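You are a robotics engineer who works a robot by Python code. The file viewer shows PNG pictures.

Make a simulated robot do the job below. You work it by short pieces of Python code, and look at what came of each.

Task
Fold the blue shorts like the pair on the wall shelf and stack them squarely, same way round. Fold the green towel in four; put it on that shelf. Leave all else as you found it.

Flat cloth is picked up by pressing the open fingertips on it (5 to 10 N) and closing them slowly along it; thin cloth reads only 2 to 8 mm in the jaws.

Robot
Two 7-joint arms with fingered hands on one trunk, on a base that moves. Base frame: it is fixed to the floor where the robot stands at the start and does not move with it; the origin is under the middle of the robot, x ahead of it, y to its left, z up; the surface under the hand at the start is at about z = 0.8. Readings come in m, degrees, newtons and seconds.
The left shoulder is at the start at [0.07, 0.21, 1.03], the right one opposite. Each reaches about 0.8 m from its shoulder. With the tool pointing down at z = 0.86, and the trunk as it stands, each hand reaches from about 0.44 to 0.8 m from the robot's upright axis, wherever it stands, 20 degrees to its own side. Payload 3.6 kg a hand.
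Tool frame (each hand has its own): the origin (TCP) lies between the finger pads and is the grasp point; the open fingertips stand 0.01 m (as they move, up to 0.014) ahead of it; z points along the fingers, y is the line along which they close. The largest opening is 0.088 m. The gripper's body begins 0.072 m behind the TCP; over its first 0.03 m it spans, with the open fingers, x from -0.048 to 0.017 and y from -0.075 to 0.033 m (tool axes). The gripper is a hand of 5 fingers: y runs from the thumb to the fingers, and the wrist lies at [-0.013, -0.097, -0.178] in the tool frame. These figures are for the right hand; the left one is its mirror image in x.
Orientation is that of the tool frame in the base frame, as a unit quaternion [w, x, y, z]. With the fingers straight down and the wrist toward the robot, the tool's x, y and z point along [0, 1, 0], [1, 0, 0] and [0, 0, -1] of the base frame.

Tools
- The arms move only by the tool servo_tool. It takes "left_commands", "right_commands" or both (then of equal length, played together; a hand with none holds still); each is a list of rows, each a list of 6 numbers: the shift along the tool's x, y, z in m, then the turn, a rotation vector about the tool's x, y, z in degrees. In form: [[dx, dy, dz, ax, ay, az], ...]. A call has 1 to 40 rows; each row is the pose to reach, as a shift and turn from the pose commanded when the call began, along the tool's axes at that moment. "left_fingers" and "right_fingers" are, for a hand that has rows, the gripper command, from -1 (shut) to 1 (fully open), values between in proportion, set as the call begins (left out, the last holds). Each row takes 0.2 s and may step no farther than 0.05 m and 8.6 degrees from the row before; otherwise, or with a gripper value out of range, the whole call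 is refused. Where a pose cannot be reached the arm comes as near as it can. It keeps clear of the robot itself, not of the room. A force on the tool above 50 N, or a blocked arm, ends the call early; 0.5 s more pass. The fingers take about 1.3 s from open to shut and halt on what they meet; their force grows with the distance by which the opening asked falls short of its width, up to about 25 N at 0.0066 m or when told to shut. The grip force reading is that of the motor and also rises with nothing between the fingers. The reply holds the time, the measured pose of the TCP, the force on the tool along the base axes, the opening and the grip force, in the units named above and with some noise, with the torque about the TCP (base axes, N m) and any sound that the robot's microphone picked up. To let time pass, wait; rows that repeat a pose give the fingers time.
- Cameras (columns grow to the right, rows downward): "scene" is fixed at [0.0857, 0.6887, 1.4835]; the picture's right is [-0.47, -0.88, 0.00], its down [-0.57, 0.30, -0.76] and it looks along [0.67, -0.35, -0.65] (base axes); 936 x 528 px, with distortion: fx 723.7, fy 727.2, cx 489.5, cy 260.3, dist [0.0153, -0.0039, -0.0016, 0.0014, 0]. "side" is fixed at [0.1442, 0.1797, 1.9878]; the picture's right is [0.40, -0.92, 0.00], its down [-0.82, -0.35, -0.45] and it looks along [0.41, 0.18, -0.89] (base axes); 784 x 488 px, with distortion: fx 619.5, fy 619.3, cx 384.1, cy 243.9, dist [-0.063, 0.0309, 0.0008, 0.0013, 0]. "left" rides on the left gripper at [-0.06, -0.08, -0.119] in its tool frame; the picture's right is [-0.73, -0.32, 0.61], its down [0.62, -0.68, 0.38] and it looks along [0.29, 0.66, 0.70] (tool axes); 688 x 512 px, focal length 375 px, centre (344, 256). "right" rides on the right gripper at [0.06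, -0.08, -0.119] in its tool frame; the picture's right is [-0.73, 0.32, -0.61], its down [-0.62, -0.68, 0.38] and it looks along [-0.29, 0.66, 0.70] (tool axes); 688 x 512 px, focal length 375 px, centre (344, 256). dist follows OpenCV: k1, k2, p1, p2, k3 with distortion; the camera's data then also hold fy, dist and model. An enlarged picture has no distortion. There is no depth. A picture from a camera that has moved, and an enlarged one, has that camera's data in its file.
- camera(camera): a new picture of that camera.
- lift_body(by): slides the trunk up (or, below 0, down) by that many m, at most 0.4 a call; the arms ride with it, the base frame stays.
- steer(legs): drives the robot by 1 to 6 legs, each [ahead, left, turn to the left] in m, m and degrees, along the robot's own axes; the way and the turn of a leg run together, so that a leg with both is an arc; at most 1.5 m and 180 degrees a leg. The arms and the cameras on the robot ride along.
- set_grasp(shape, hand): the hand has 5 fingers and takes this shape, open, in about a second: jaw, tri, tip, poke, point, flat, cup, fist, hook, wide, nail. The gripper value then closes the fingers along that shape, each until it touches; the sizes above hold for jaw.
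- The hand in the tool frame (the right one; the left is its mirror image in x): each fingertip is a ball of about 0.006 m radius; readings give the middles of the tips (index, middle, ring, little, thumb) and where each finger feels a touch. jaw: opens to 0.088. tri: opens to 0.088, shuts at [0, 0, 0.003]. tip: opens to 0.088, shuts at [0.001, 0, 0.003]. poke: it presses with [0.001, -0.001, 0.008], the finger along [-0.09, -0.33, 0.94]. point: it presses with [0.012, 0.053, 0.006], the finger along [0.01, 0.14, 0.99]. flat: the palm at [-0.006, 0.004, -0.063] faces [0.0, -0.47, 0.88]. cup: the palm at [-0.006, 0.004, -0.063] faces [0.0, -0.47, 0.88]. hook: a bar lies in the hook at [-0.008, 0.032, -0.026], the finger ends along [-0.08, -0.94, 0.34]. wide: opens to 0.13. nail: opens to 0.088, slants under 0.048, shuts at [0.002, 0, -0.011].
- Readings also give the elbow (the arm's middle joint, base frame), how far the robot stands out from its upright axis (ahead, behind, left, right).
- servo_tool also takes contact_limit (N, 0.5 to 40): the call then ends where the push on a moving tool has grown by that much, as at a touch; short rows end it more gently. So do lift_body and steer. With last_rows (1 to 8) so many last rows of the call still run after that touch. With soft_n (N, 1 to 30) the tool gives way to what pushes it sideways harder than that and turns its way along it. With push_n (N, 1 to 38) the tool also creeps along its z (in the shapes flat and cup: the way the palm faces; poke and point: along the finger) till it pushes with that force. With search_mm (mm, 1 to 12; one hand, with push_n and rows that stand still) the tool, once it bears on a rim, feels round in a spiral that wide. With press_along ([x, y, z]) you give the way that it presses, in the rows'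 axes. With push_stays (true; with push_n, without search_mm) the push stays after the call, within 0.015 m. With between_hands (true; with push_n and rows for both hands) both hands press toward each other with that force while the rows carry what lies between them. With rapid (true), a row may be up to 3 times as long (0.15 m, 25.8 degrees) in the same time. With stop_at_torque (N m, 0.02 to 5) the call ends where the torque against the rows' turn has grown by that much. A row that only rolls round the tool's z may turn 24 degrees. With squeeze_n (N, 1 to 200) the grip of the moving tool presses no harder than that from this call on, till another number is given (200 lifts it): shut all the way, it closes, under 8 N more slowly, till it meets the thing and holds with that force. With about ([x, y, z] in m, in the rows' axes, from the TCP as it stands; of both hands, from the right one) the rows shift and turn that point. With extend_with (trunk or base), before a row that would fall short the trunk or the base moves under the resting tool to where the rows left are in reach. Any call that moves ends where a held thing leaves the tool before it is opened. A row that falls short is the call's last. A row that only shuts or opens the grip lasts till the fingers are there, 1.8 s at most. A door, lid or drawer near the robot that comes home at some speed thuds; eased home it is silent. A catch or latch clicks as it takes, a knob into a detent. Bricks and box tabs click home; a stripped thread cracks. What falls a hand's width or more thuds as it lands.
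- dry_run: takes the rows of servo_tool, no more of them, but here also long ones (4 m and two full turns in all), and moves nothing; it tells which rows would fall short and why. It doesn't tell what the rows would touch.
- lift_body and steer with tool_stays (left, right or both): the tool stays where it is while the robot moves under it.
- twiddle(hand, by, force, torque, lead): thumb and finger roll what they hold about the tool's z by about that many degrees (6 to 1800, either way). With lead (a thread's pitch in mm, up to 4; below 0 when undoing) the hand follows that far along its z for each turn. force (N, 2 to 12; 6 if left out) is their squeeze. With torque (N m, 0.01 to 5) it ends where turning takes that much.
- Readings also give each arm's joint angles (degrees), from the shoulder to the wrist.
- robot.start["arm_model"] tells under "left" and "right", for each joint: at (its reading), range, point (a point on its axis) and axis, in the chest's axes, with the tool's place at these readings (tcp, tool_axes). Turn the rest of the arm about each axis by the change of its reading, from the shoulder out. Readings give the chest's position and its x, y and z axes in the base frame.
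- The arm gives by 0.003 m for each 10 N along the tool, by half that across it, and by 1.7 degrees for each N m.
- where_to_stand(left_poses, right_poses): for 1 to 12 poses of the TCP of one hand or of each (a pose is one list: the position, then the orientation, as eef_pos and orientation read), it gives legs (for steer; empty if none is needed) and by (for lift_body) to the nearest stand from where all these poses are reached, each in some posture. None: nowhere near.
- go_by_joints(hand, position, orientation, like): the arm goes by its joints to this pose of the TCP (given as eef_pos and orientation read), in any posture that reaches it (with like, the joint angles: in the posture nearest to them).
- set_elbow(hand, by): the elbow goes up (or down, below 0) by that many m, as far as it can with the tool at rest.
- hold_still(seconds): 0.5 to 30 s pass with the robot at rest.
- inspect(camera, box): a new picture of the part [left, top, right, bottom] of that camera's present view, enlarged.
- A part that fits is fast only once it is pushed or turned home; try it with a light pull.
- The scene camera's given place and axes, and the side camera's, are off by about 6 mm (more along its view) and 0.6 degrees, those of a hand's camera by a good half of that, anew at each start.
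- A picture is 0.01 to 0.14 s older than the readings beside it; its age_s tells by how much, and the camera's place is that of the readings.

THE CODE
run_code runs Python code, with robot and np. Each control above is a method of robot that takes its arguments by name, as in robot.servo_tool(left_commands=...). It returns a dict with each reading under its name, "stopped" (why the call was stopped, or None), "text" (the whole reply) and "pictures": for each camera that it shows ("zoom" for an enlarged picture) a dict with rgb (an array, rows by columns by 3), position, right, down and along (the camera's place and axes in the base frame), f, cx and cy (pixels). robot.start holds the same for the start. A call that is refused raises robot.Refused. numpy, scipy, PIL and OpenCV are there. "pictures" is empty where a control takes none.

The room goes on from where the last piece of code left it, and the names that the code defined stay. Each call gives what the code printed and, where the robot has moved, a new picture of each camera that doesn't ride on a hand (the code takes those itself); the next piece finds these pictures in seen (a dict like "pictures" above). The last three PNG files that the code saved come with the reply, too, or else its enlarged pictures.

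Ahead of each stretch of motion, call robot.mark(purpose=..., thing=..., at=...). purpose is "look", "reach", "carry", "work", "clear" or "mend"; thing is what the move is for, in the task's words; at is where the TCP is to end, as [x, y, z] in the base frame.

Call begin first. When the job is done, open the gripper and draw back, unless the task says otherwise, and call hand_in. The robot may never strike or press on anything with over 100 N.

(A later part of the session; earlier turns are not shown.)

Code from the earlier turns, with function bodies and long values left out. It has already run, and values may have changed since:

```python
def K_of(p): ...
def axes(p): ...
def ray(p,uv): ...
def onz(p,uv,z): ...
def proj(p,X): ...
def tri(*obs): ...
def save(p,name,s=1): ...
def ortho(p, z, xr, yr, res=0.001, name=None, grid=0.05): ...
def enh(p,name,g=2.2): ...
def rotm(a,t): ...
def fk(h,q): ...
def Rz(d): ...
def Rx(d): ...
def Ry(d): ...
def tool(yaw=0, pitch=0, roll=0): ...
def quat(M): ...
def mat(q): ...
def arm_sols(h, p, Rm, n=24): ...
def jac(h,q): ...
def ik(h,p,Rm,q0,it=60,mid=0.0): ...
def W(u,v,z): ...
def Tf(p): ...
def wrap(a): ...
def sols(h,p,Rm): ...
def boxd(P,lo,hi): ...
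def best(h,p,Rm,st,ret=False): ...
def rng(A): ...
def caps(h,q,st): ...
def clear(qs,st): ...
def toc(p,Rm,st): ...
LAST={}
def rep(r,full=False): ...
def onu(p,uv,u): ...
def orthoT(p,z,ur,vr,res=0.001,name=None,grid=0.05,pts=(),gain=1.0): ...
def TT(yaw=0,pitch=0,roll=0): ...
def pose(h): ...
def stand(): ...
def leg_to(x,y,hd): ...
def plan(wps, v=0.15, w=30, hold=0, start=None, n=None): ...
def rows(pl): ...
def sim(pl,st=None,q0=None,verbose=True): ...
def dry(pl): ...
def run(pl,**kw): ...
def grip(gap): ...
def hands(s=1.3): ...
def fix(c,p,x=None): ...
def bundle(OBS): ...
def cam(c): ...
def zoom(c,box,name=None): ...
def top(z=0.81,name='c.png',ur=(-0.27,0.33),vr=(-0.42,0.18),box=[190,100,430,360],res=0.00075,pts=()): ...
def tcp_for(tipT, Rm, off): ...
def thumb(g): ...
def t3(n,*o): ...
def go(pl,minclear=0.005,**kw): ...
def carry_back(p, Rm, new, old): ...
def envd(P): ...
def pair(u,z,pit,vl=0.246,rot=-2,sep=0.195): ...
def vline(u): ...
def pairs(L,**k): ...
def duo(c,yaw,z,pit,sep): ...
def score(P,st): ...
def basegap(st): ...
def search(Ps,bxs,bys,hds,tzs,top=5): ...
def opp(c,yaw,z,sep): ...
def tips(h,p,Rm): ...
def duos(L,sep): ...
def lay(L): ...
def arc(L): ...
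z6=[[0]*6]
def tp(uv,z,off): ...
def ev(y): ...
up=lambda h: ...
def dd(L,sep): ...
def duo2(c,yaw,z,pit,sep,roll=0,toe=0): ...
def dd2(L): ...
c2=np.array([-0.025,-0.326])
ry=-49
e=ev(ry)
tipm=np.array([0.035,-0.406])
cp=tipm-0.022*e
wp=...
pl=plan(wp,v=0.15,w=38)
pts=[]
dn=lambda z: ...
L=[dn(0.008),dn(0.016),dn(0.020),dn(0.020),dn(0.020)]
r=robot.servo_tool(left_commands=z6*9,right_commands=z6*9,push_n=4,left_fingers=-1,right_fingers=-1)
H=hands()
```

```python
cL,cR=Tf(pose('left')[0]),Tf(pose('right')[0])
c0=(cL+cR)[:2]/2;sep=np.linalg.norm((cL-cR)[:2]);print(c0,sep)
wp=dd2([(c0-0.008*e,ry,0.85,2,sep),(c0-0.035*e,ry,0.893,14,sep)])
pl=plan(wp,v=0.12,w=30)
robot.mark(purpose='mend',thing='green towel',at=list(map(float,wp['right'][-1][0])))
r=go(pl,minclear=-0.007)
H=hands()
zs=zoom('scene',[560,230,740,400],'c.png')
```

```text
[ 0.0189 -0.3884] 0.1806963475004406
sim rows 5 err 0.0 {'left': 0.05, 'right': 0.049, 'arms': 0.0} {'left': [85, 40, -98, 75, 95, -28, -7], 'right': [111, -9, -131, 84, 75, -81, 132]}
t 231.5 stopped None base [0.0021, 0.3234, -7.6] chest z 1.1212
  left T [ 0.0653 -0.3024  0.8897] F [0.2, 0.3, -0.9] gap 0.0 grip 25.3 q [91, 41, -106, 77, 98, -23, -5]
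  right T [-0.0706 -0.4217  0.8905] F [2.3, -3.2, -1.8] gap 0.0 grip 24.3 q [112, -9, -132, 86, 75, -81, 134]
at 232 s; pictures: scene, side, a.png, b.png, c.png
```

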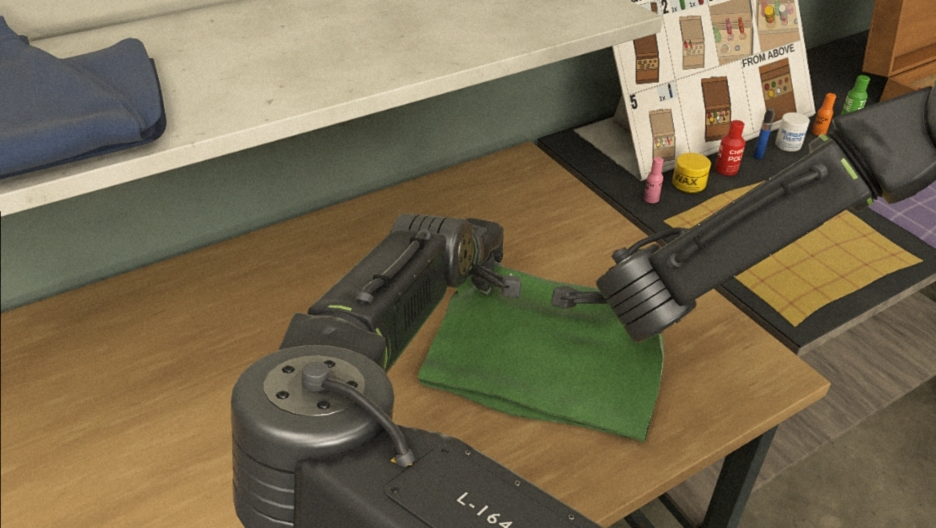

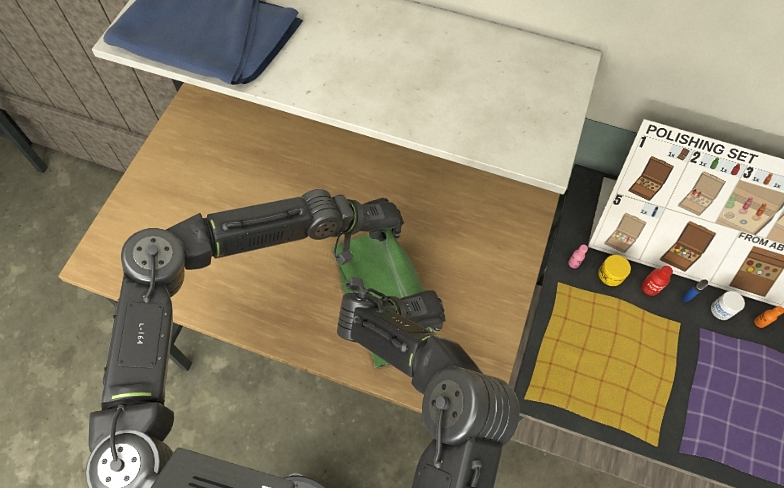

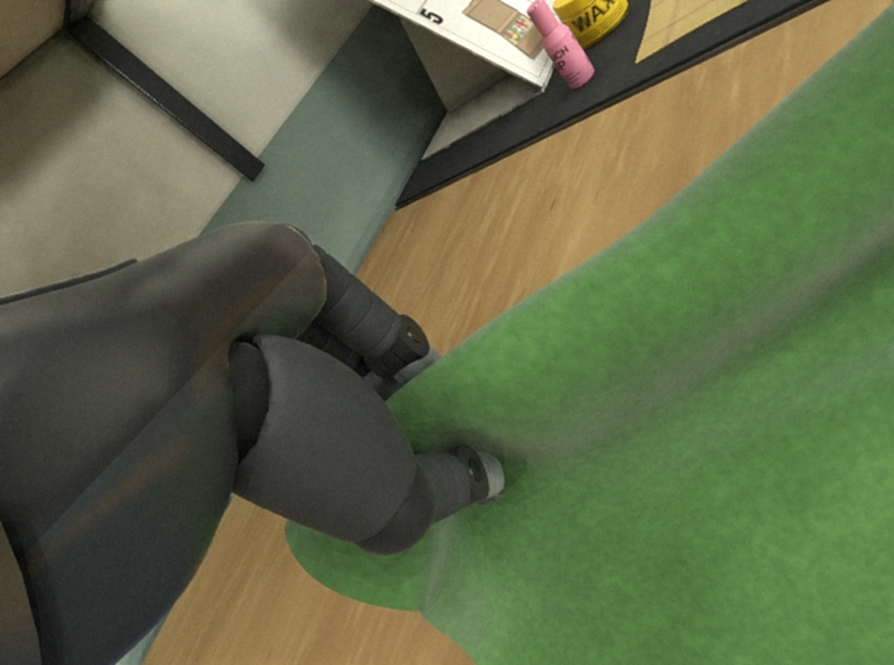

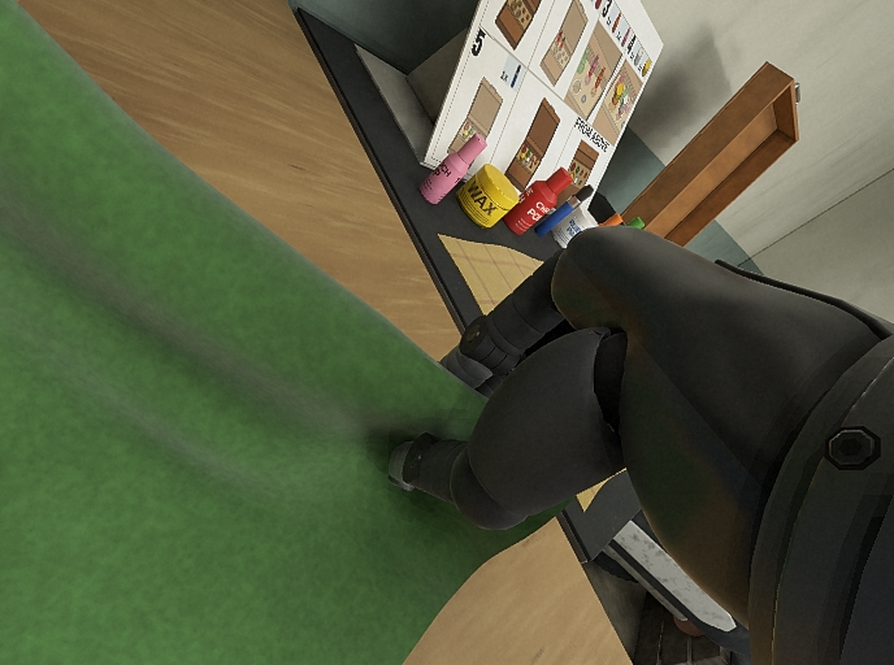

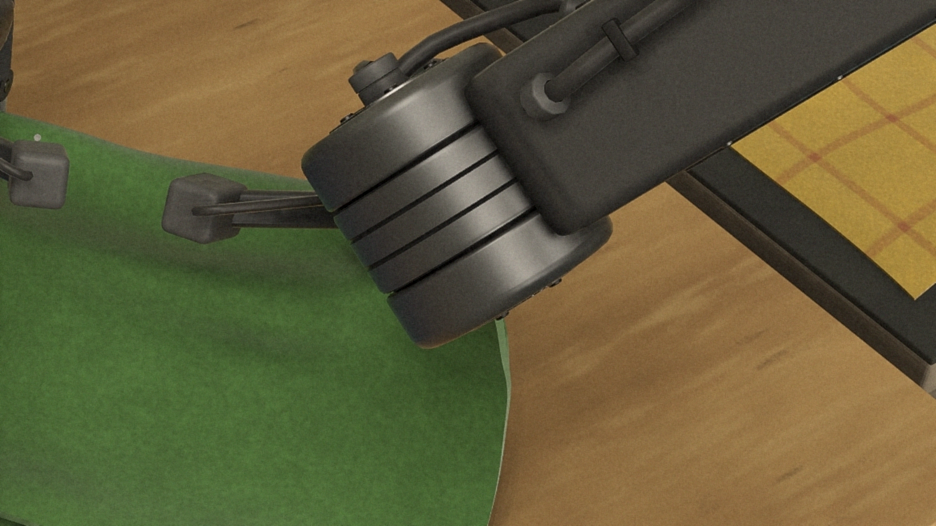

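```python
wp=dd2([(c0-0.033*e,ry,0.897,8,sep)])
pl=plan(wp,n=4)
robot.mark(purpose='clear',thing='green towel',at=list(map(float,wp['right'][-1][0])))
r=go(pl,minclear=-0.007,left_fingers=grip(0.078),right_fingers=grip(0.078))
H=hands()
zd=zoom('side',[290,200,510,400]);orthoT(zd,0.808,(-0.24,0.2),(-0.55,-0.1),0.0005,'c.png',grid=0.02)
```

```text
sim rows 4 err 0.0 {'left': 0.064, 'right': 0.112, 'arms': 0.001} {'left': [89, 36, -100, 71, 98, -35, -7], 'right': [111, -6, -129, 83, 78, -78, 128]}
t 232.9 stopped None base [0.0021, 0.3234, -7.6] chest z 1.1208
  left T [ 0.065  -0.3038  0.8973] F [-0.1, 0.6, -0.4] gap 0.0813 grip 0.0 q [93, 38, -107, 74, 100, -32, -5]
  right T [-0.0717 -0.4218  0.8975] F [1.6, -3.7, -1.2] gap 0.0788 grip 0.1 q [111, -4, -127, 86, 77, -80, 129]
at 233 s; pictures: scene, side, a.png, b.png, c.png
```

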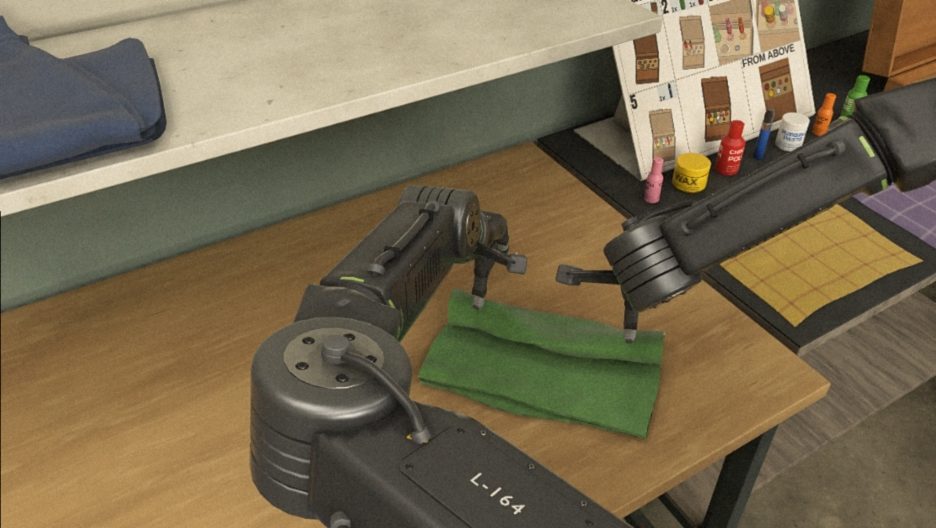

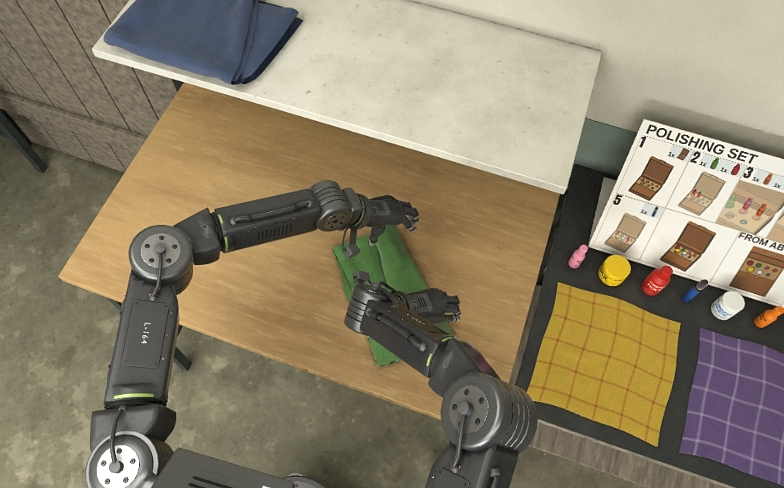

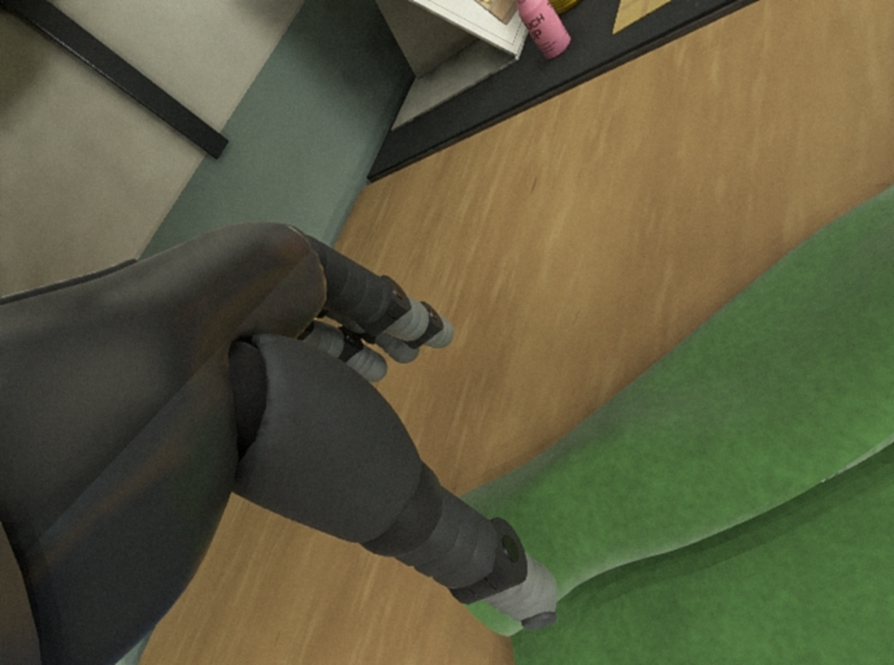

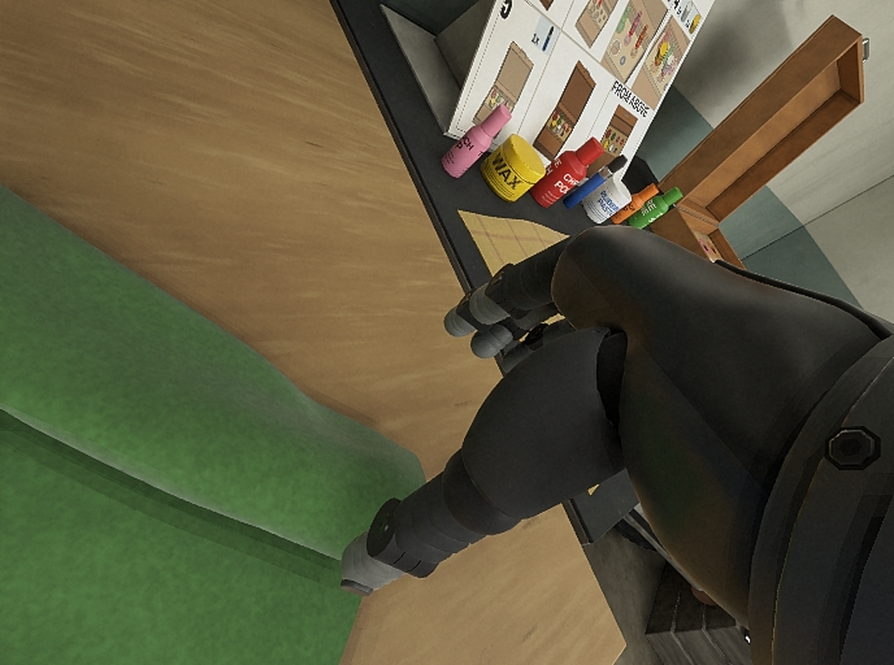

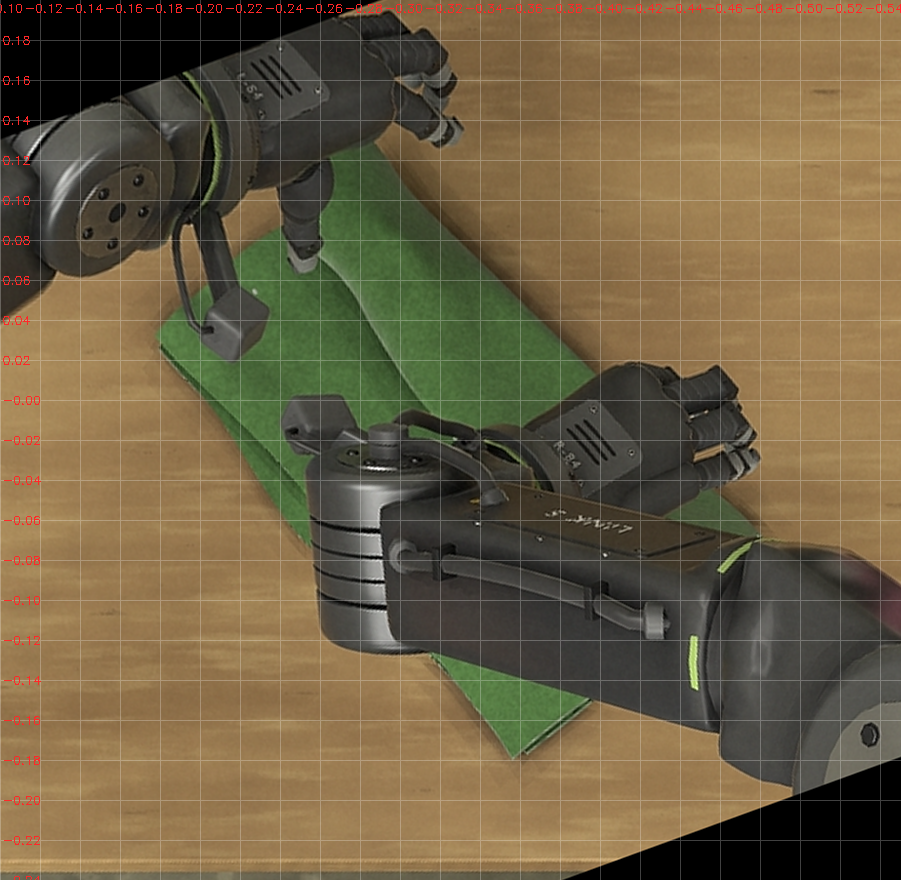

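```python
print(stand(),Tf(pose('left')[0]),Tf(pose('right')[0]))
z1=zoom('scene',[400,270,520,400],'a.png')
z2=zoom('scene',[590,310,700,450],'b.png')
z3=zoom('scene',[400,270,700,450],'c.png')
```

```text
(0.0021, 0.3234, -7.6, 1.1208) [ 0.065  -0.3038  0.8973] [-0.0717 -0.4218  0.8975]
at 233 s; pictures: a.png, b.png, c.png
```

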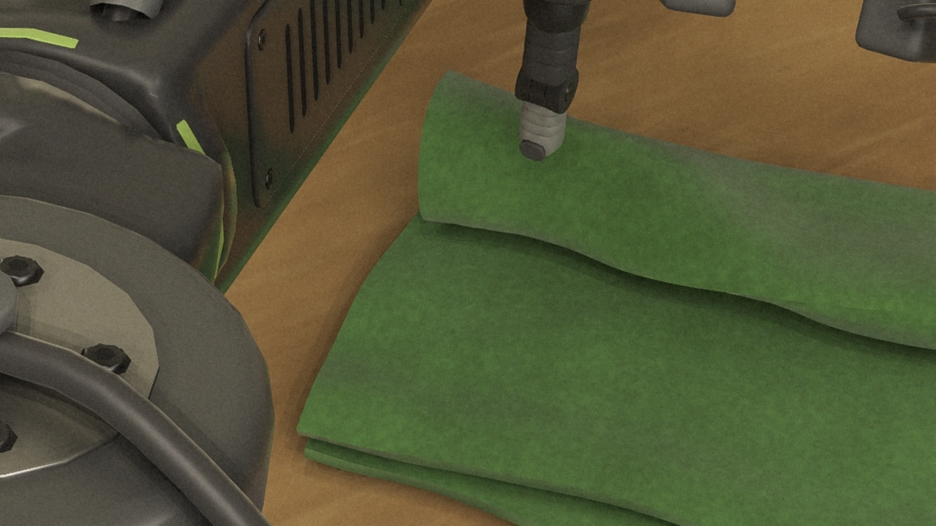

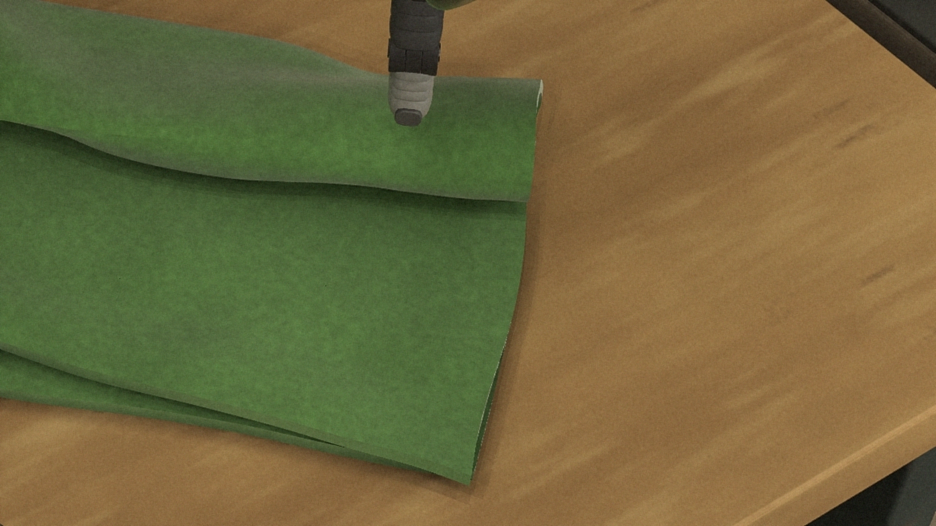

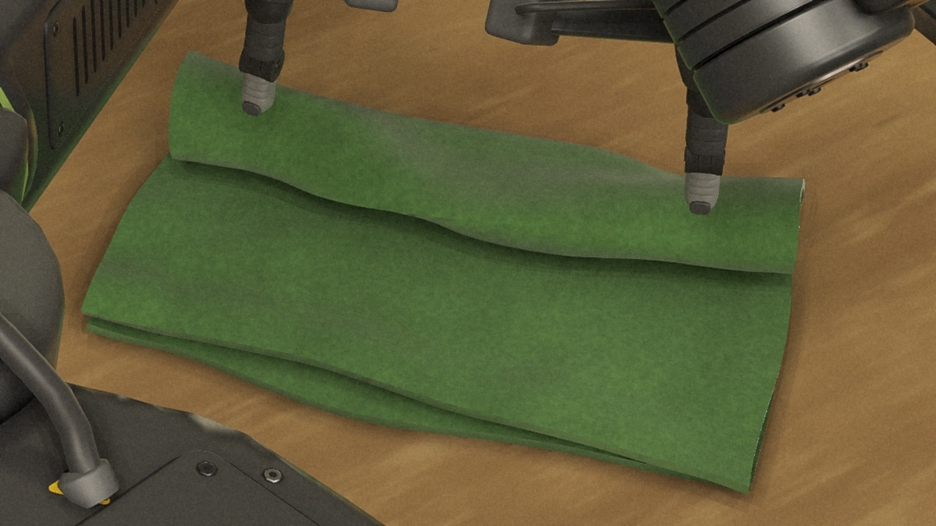

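```python
pl_=cam('left');pr_=cam('right')
try: t3('flapL',(z1,(422,220)),(pl_,(512/1.3,635/1.3)))
except Exception as ex: print(ex)
orthoT(pl_,0.82,(-0.2,0.16),(-0.52,-0.16),0.0005,'a.png',grid=0.02,gain=1.2)
orthoT(pr_,0.82,(-0.2,0.16),(-0.52,-0.16),0.0005,'b.png',grid=0.02,gain=1.2)
orthoT(z3,0.82,(-0.2,0.16),(-0.52,-0.16),0.0005,'c.png',grid=0.02,gain=1.2)
```

```text
flapL [ 0.0799 -0.2488  0.8225] [0.0012, 0.0012]
at 233 s; pictures: a.png, b.png, c.png
```

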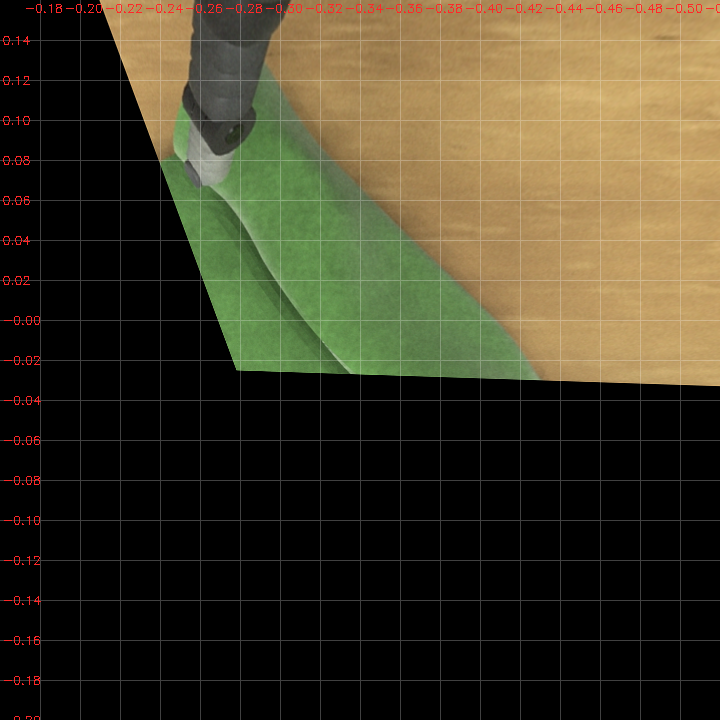

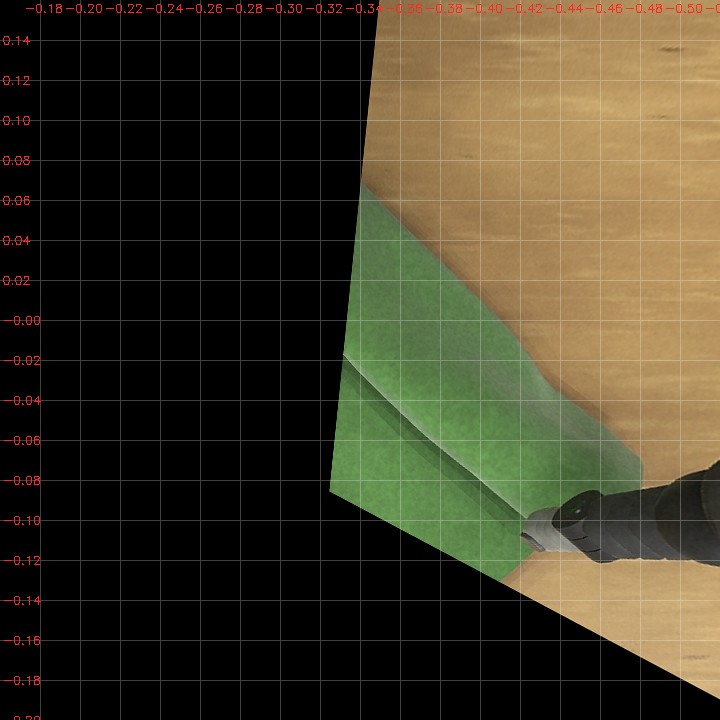

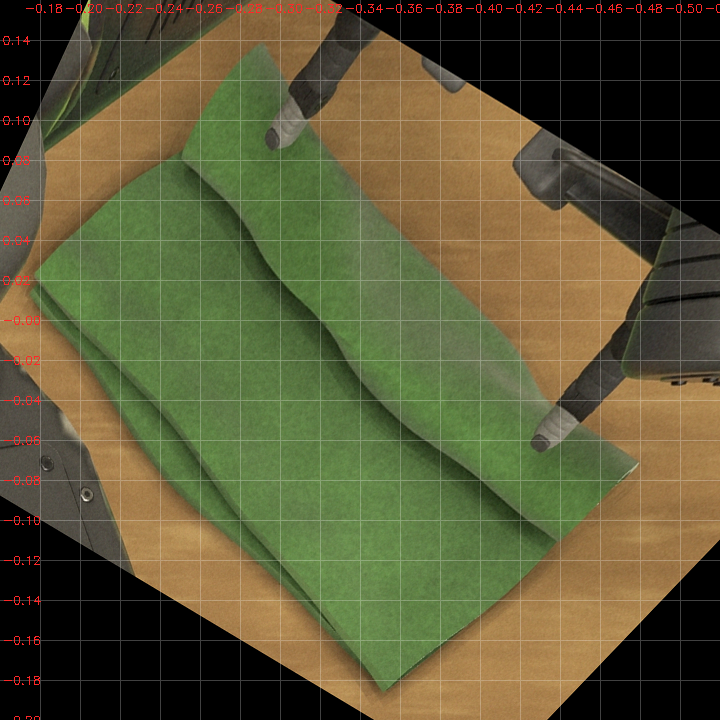

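```python
ry=-47;e=ev(ry);g=0.02;pit=8
Rm=TT(ry,pit)
fl=np.array([0.055,-0.275])-0.014*e;fr=np.array([-0.090,-0.411])-0.014*e
oL=np.array([0.009,g/2+0.006,0.003]);oR=np.array([-0.009,g/2+0.006,0.003])
PL=W(*fl,0.8195)-Rm@oL;PR=W(*fr,0.8195)-Rm@oR
print(Tf(PL),Tf(PR))
eb=W(*e,0)-W(0,0,0)
wl=[(PL+[0,0,0.035],Rm),(PL,Rm)];wr=[(PR+[0,0,0.035],Rm),(PR,Rm)]
pl=plan({'left':wl,'right':wr},v=0.09,w=30)
sim(pl);print(dry(pl)['text'][:300])
```

```text
[ 0.0278 -0.259   0.8202] [-0.1041 -0.3827  0.8202]
sim rows 7 err 0.0 {'left': 0.043, 'right': 0.043, 'arms': 0.001} {'left': [81, 46, -101, 81, 86, -26, 1], 'right': [102, -12, -131, 83, 73, -79, 137]}
dry: every row is in reach
left fingertips at the last pose, as now bent (base frame): [[0.675, 0.392, 0.821], [0.687, 0.399, 0.823], [0.697, 0.41, 0.826], [0.702, 0.422, 0.839], [0.616, 0.455, 0.812]]
right fingertips at the last pose, as now bent (base frame): [[0.56, 0.265, 0.822], [0.55, 0.255, 0.823], [0.54, 0.245, 0.826], [0.528, 0.238, 0.84], [0.491, 0.324, 0.811]]
every row is in reach
left fingertips at the last pose, as now bent (base frame): [[0.675, 0.392, 0.821], [0.687, 0.399, 0.823], [0.697, 0.41, 0.826], [0.702, 0.422, 0.839], [0.616, 0.455, 0.812]]
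right fingertips at the last pose, as now bent (base frame): [[0.56, 0.265, 0.822], [0.55, 0.255, 0.823
at 233 s; pictures: scene, side
```

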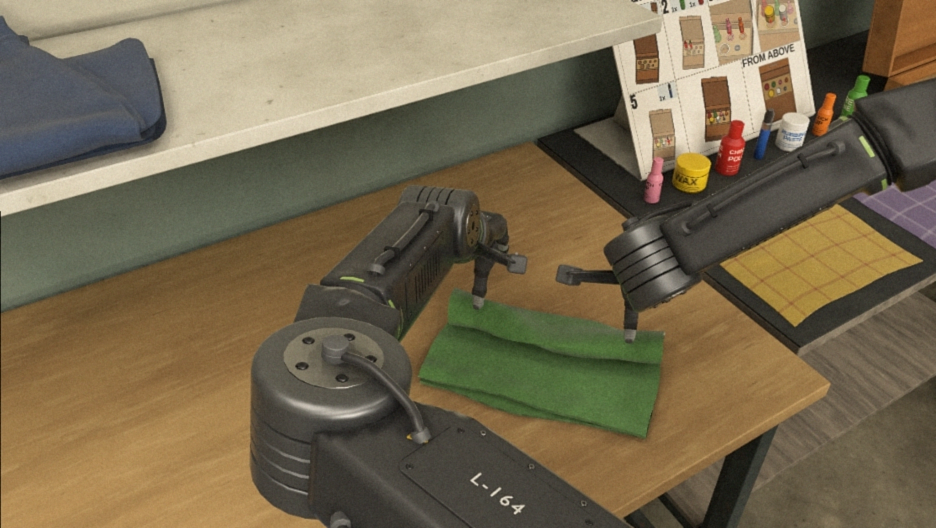

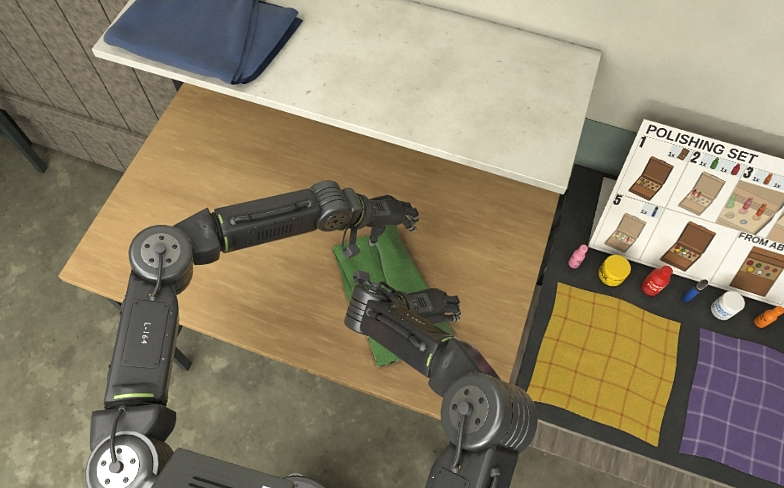

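```python
robot.mark(purpose='mend',thing='green towel',at=list(map(float,PR-[0,0,0.004])))
r=go(pl,minclear=-0.007,left_fingers=grip(g),right_fingers=grip(g))
H=hands()
for h in ('left','right'):
    p,Rm_=pose(h)
    print(h,[np.round(Tf(p+Rm_@np.array(t)),3).tolist() for t in LAST[h+'_fingertips']])
```

```text
sim rows 7 err 0.0 {'left': 0.043, 'right': 0.043, 'arms': 0.001} {'left': [81, 46, -101, 81, 86, -26, 1], 'right': [102, -12, -131, 83, 73, -79, 137]}
t 234.9 stopped None base [0.0021, 0.3234, -7.6] chest z 1.1211
  left T [ 0.0281 -0.2583  0.8204] F [1.2, 0.1, 0.9] gap 0.0204 grip 0.0 q [89, 45, -115, 84, 87, -20, 6]
  right T [-0.1036 -0.3828  0.8211] F [2.6, -3.6, -1.1] gap 0.0189 grip 0.2 q [101, -11, -129, 85, 71, -81, 138]
left [[0.035, -0.273, 0.82], [0.046, -0.264, 0.819], [0.055, -0.253, 0.822], [0.065, -0.246, 0.833], [0.019, -0.247, 0.816]]
right [[-0.088, -0.391, 0.82], [-0.1, -0.401, 0.821], [-0.11, -0.41, 0.824], [-0.119, -0.42, 0.834], [-0.114, -0.371, 0.817]]
at 235 s; pictures: scene, side, a.png, b.png
```

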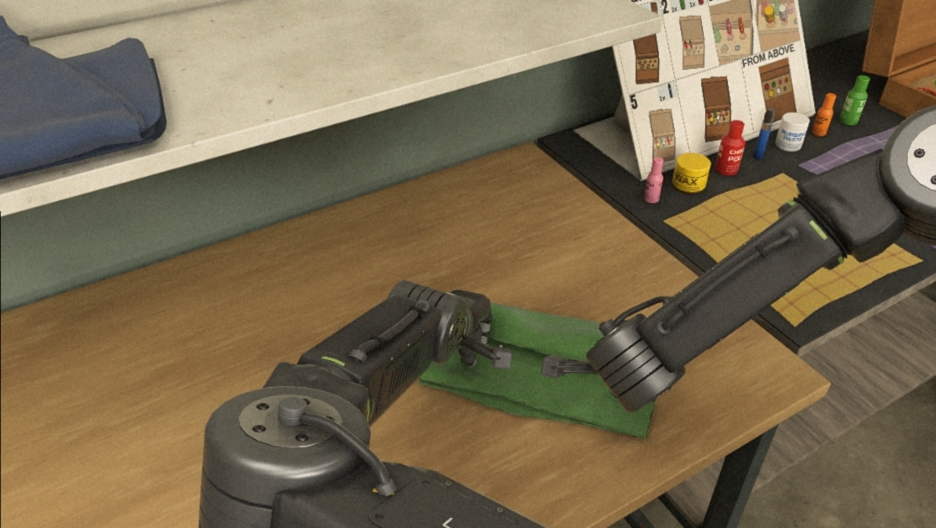

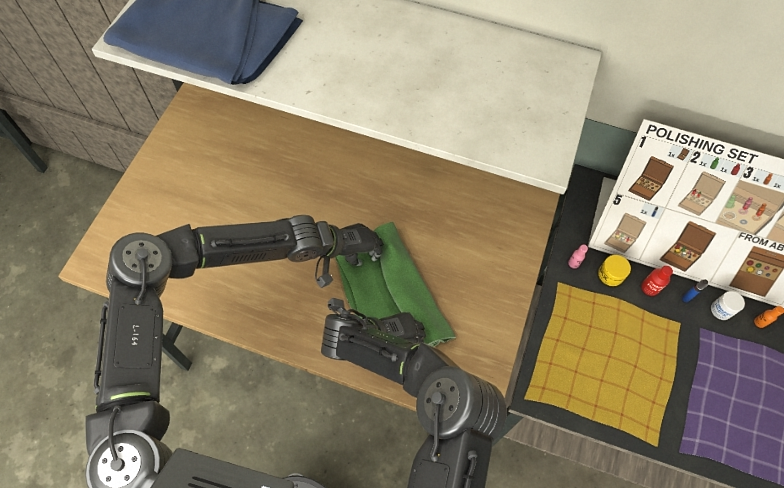

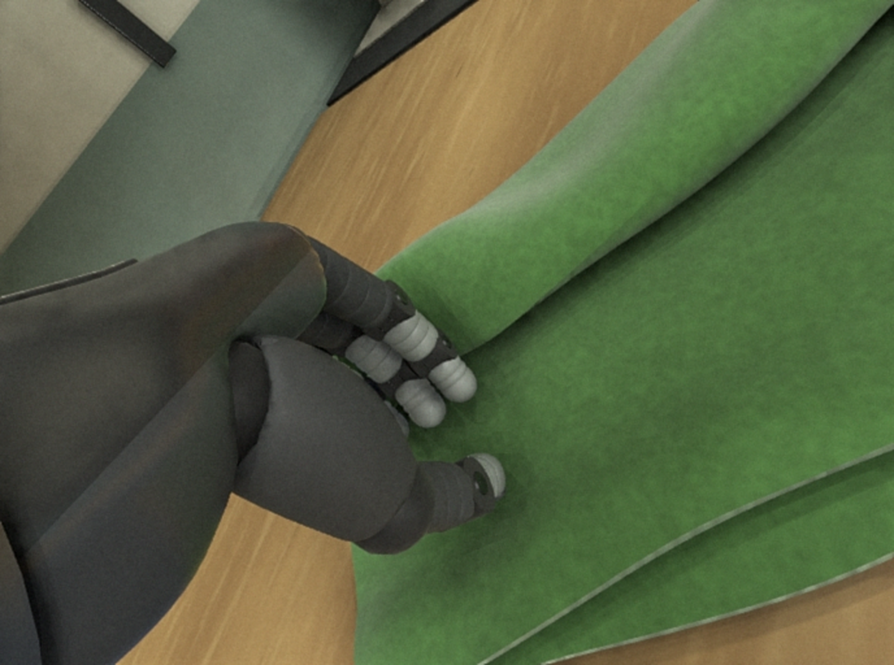

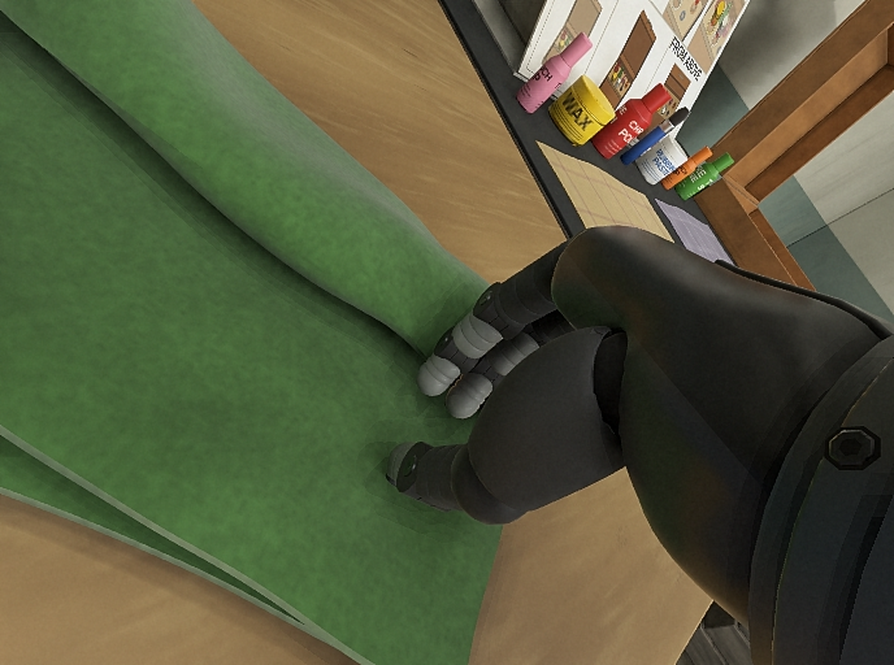

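```python
r=robot.servo_tool(left_commands=[[0,0,0.002,0,0,0]]*3,right_commands=[[0,0,0.003,0,0,0]]*3,push_n=4);rep(r)
L=[[0,0.0017*i,0,0,0,0] for i in range(8)]
r=robot.servo_tool(left_commands=L,right_commands=L,push_n=4,left_fingers=1,right_fingers=1);rep(r)
H=hands()
zd=zoom('side',[290,200,510,400]);orthoT(zd,0.808,(-0.24,0.2),(-0.55,-0.1),0.0005,'c.png',grid=0.02)
```

```text
t 236.4 stopped None base [0.0021, 0.3234, -7.6] chest z 1.1211
  left T [ 0.0281 -0.2586  0.8185] F [0.2, -0.1, 3.2] gap 0.0213 grip 0.1 q [89, 45, -114, 83, 87, -20, 6]
  right T [-0.1038 -0.3828  0.8165] F [2.3, -1.2, 6.3] gap 0.0218 grip 0.1 q [100, -11, -129, 84, 70, -81, 138]
t 239.4 stopped None base [0.0021, 0.3234, -7.6] chest z 1.1211
  left T [ 0.0353 -0.2677  0.8208] F [-0.4, 2.0, 4.3] gap 0.0823 grip 0.1 q [88, 43, -113, 81, 90, -21, 4]
  right T [-0.0962 -0.391   0.8194] F [0.4, -2.2, 5.6] gap 0.081 grip 0.0 q [100, -10, -129, 83, 70, -80, 136]
at 241 s; pictures: scene, side, a.png, b.png, c.png
```

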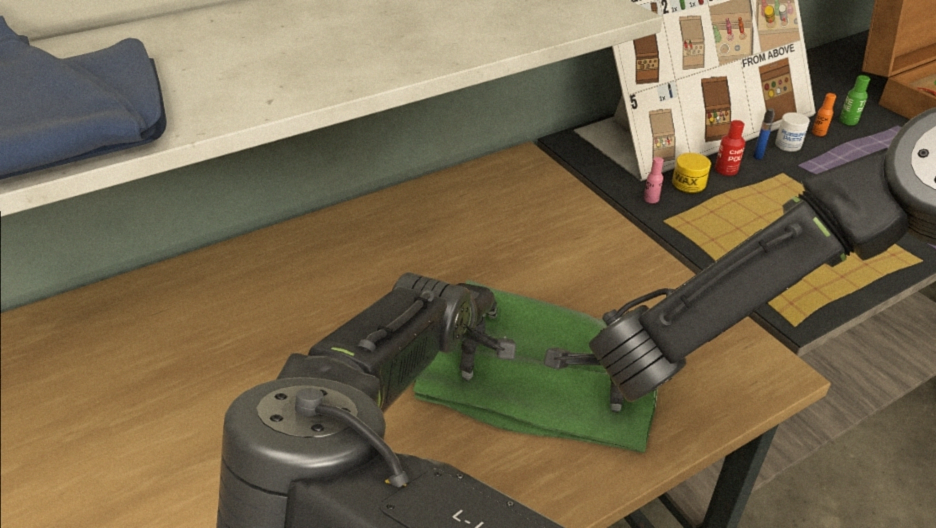

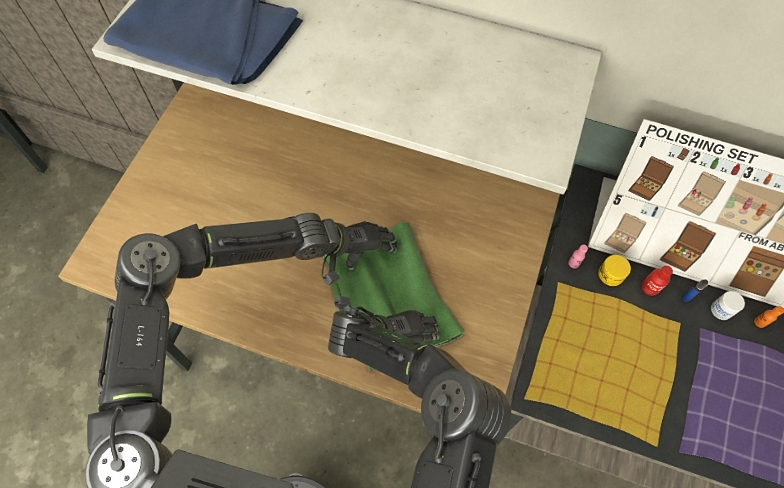

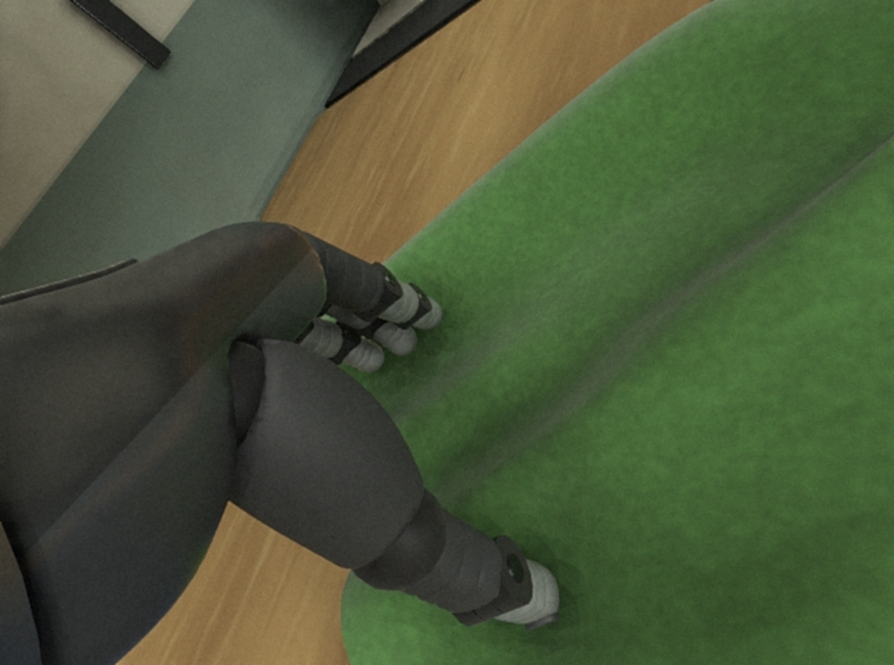

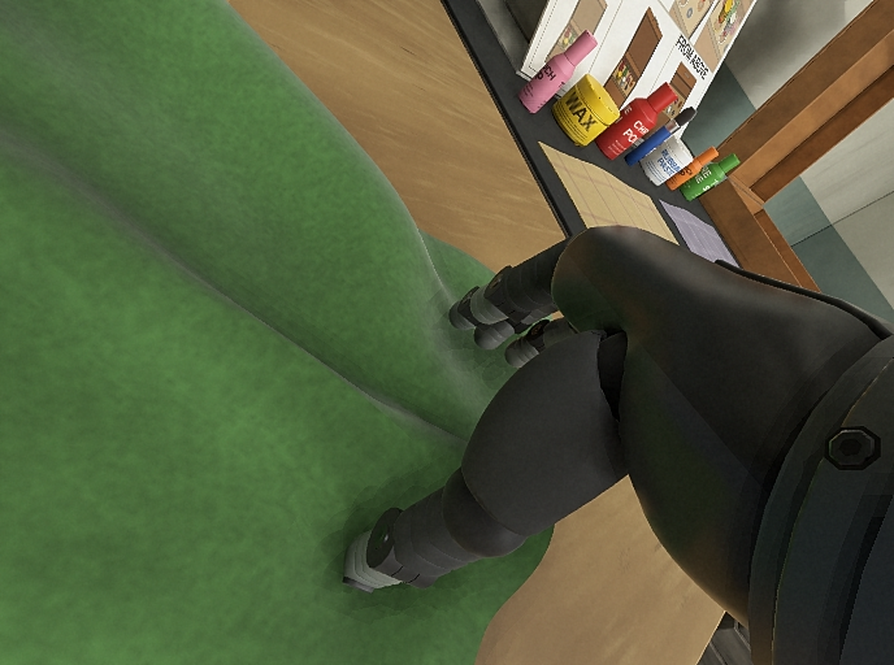

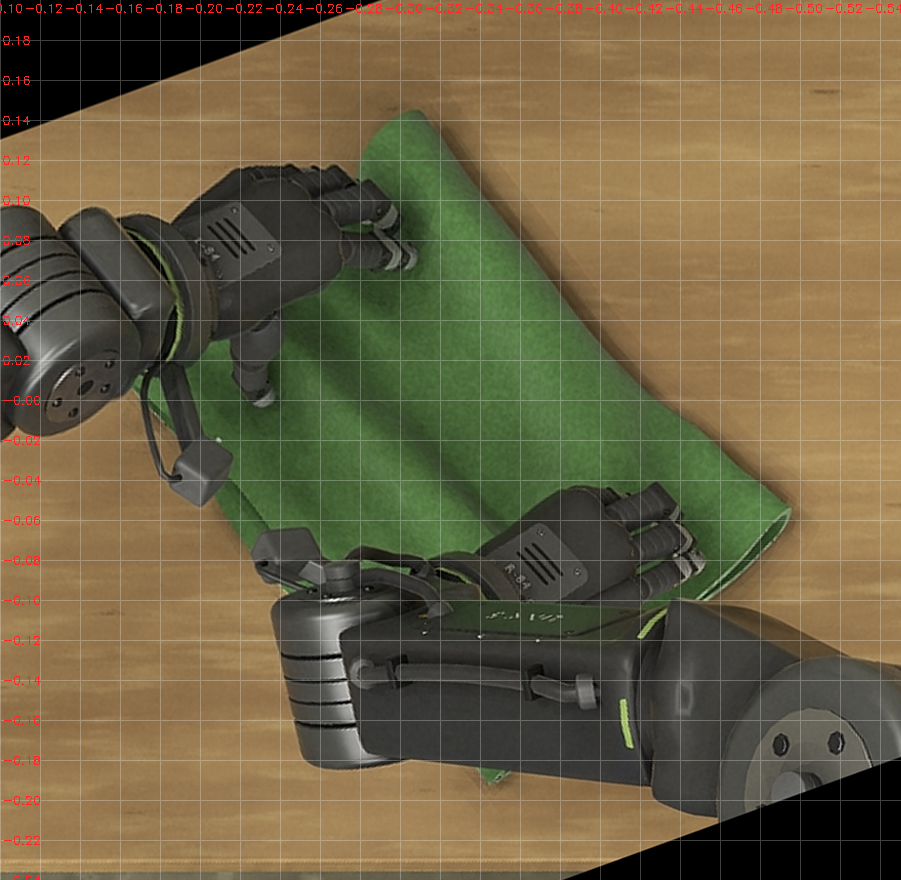

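```python
z1=zoom('side',[425,310,480,355],'a.png')
z2=zoom('scene',[400,260,700,470],'b.png')
```

```text
at 243 s; pictures: a.png, b.png
```

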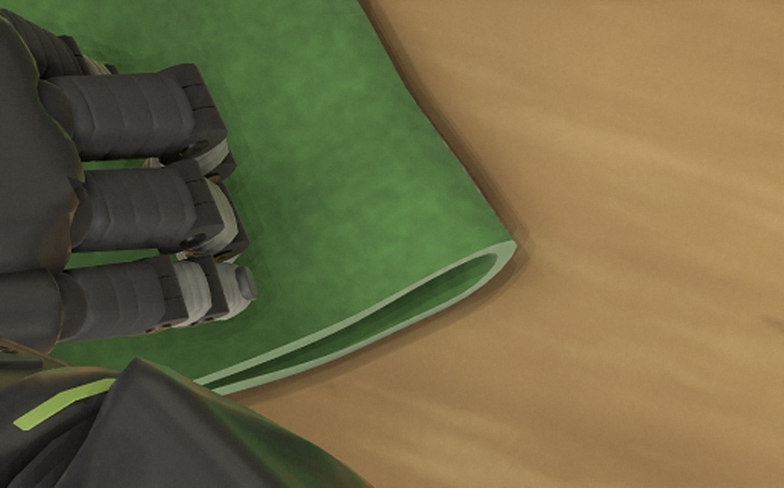

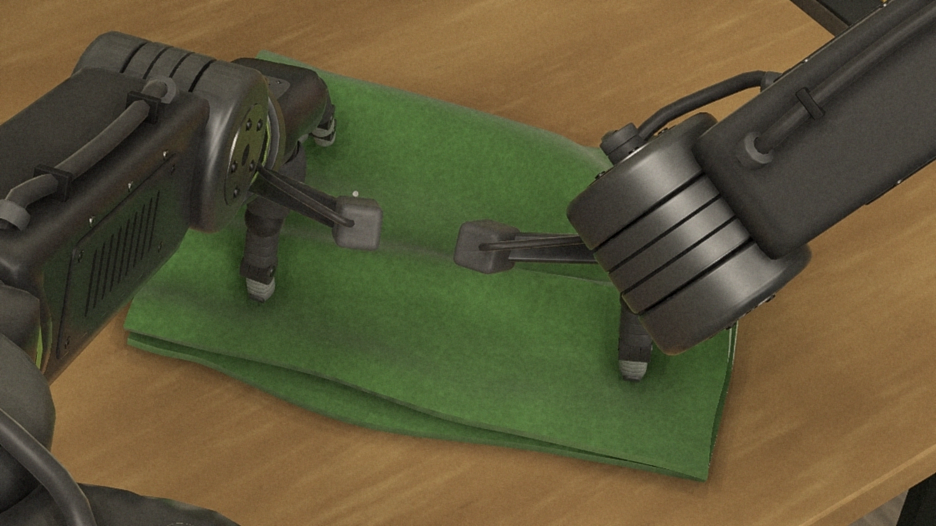

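```python
cn=(Tf(pose('left')[0])+Tf(pose('right')[0]))[:2]/2;print(cn)
c2=np.array([-0.022,-0.330])
wp=dd2([(cn+0.004*e,-44,0.855,5,0.18,0,0),((-0.02,-0.335),-3,0.866,0,0.18,2,1),(c2,34,0.857,0,0.163,4,3),(c2,42,0.845,0,0.155,4,3)])
pl=plan(wp,v=0.15,w=38)
robot.mark(purpose='reach',thing='green towel',at=list(map(float,wp['right'][-1][0]-[0,0,0.03])))
r=go(pl,minclear=-0.007,left_fingers=grip(0.072),right_fingers=grip(0.072))
H=hands()
zd=zoom('side',[290,200,510,400]);orthoT(zd,0.808,(-0.24,0.2),(-0.55,-0.1),0.0005,'c.png',grid=0.02)
```

```text
[-0.0304 -0.3294]
sim rows 14 err 0.0 {'left': 0.062, 'right': 0.061, 'arms': 0.0} {'left': [103, 27, -125, 105, 61, -81, 136], 'right': [80, 0, -90, 35, 104, -49, -27]}
t 247.7 stopped None base [0.0021, 0.3234, -7.6] chest z 1.1222
  left T [-0.0724 -0.2725  0.8414] F [-1.4, -1.3, 0.1] gap 0.0719 grip 0.1 q [103, 27, -126, 107, 61, -81, 138]
  right T [ 0.0317 -0.3885  0.8422] F [1.6, -1.8, -0.6] gap 0.0727 grip 0.1 q [82, 1, -96, 39, 108, -46, -25]
at 248 s; pictures: scene, side, a.png, b.png, c.png
```

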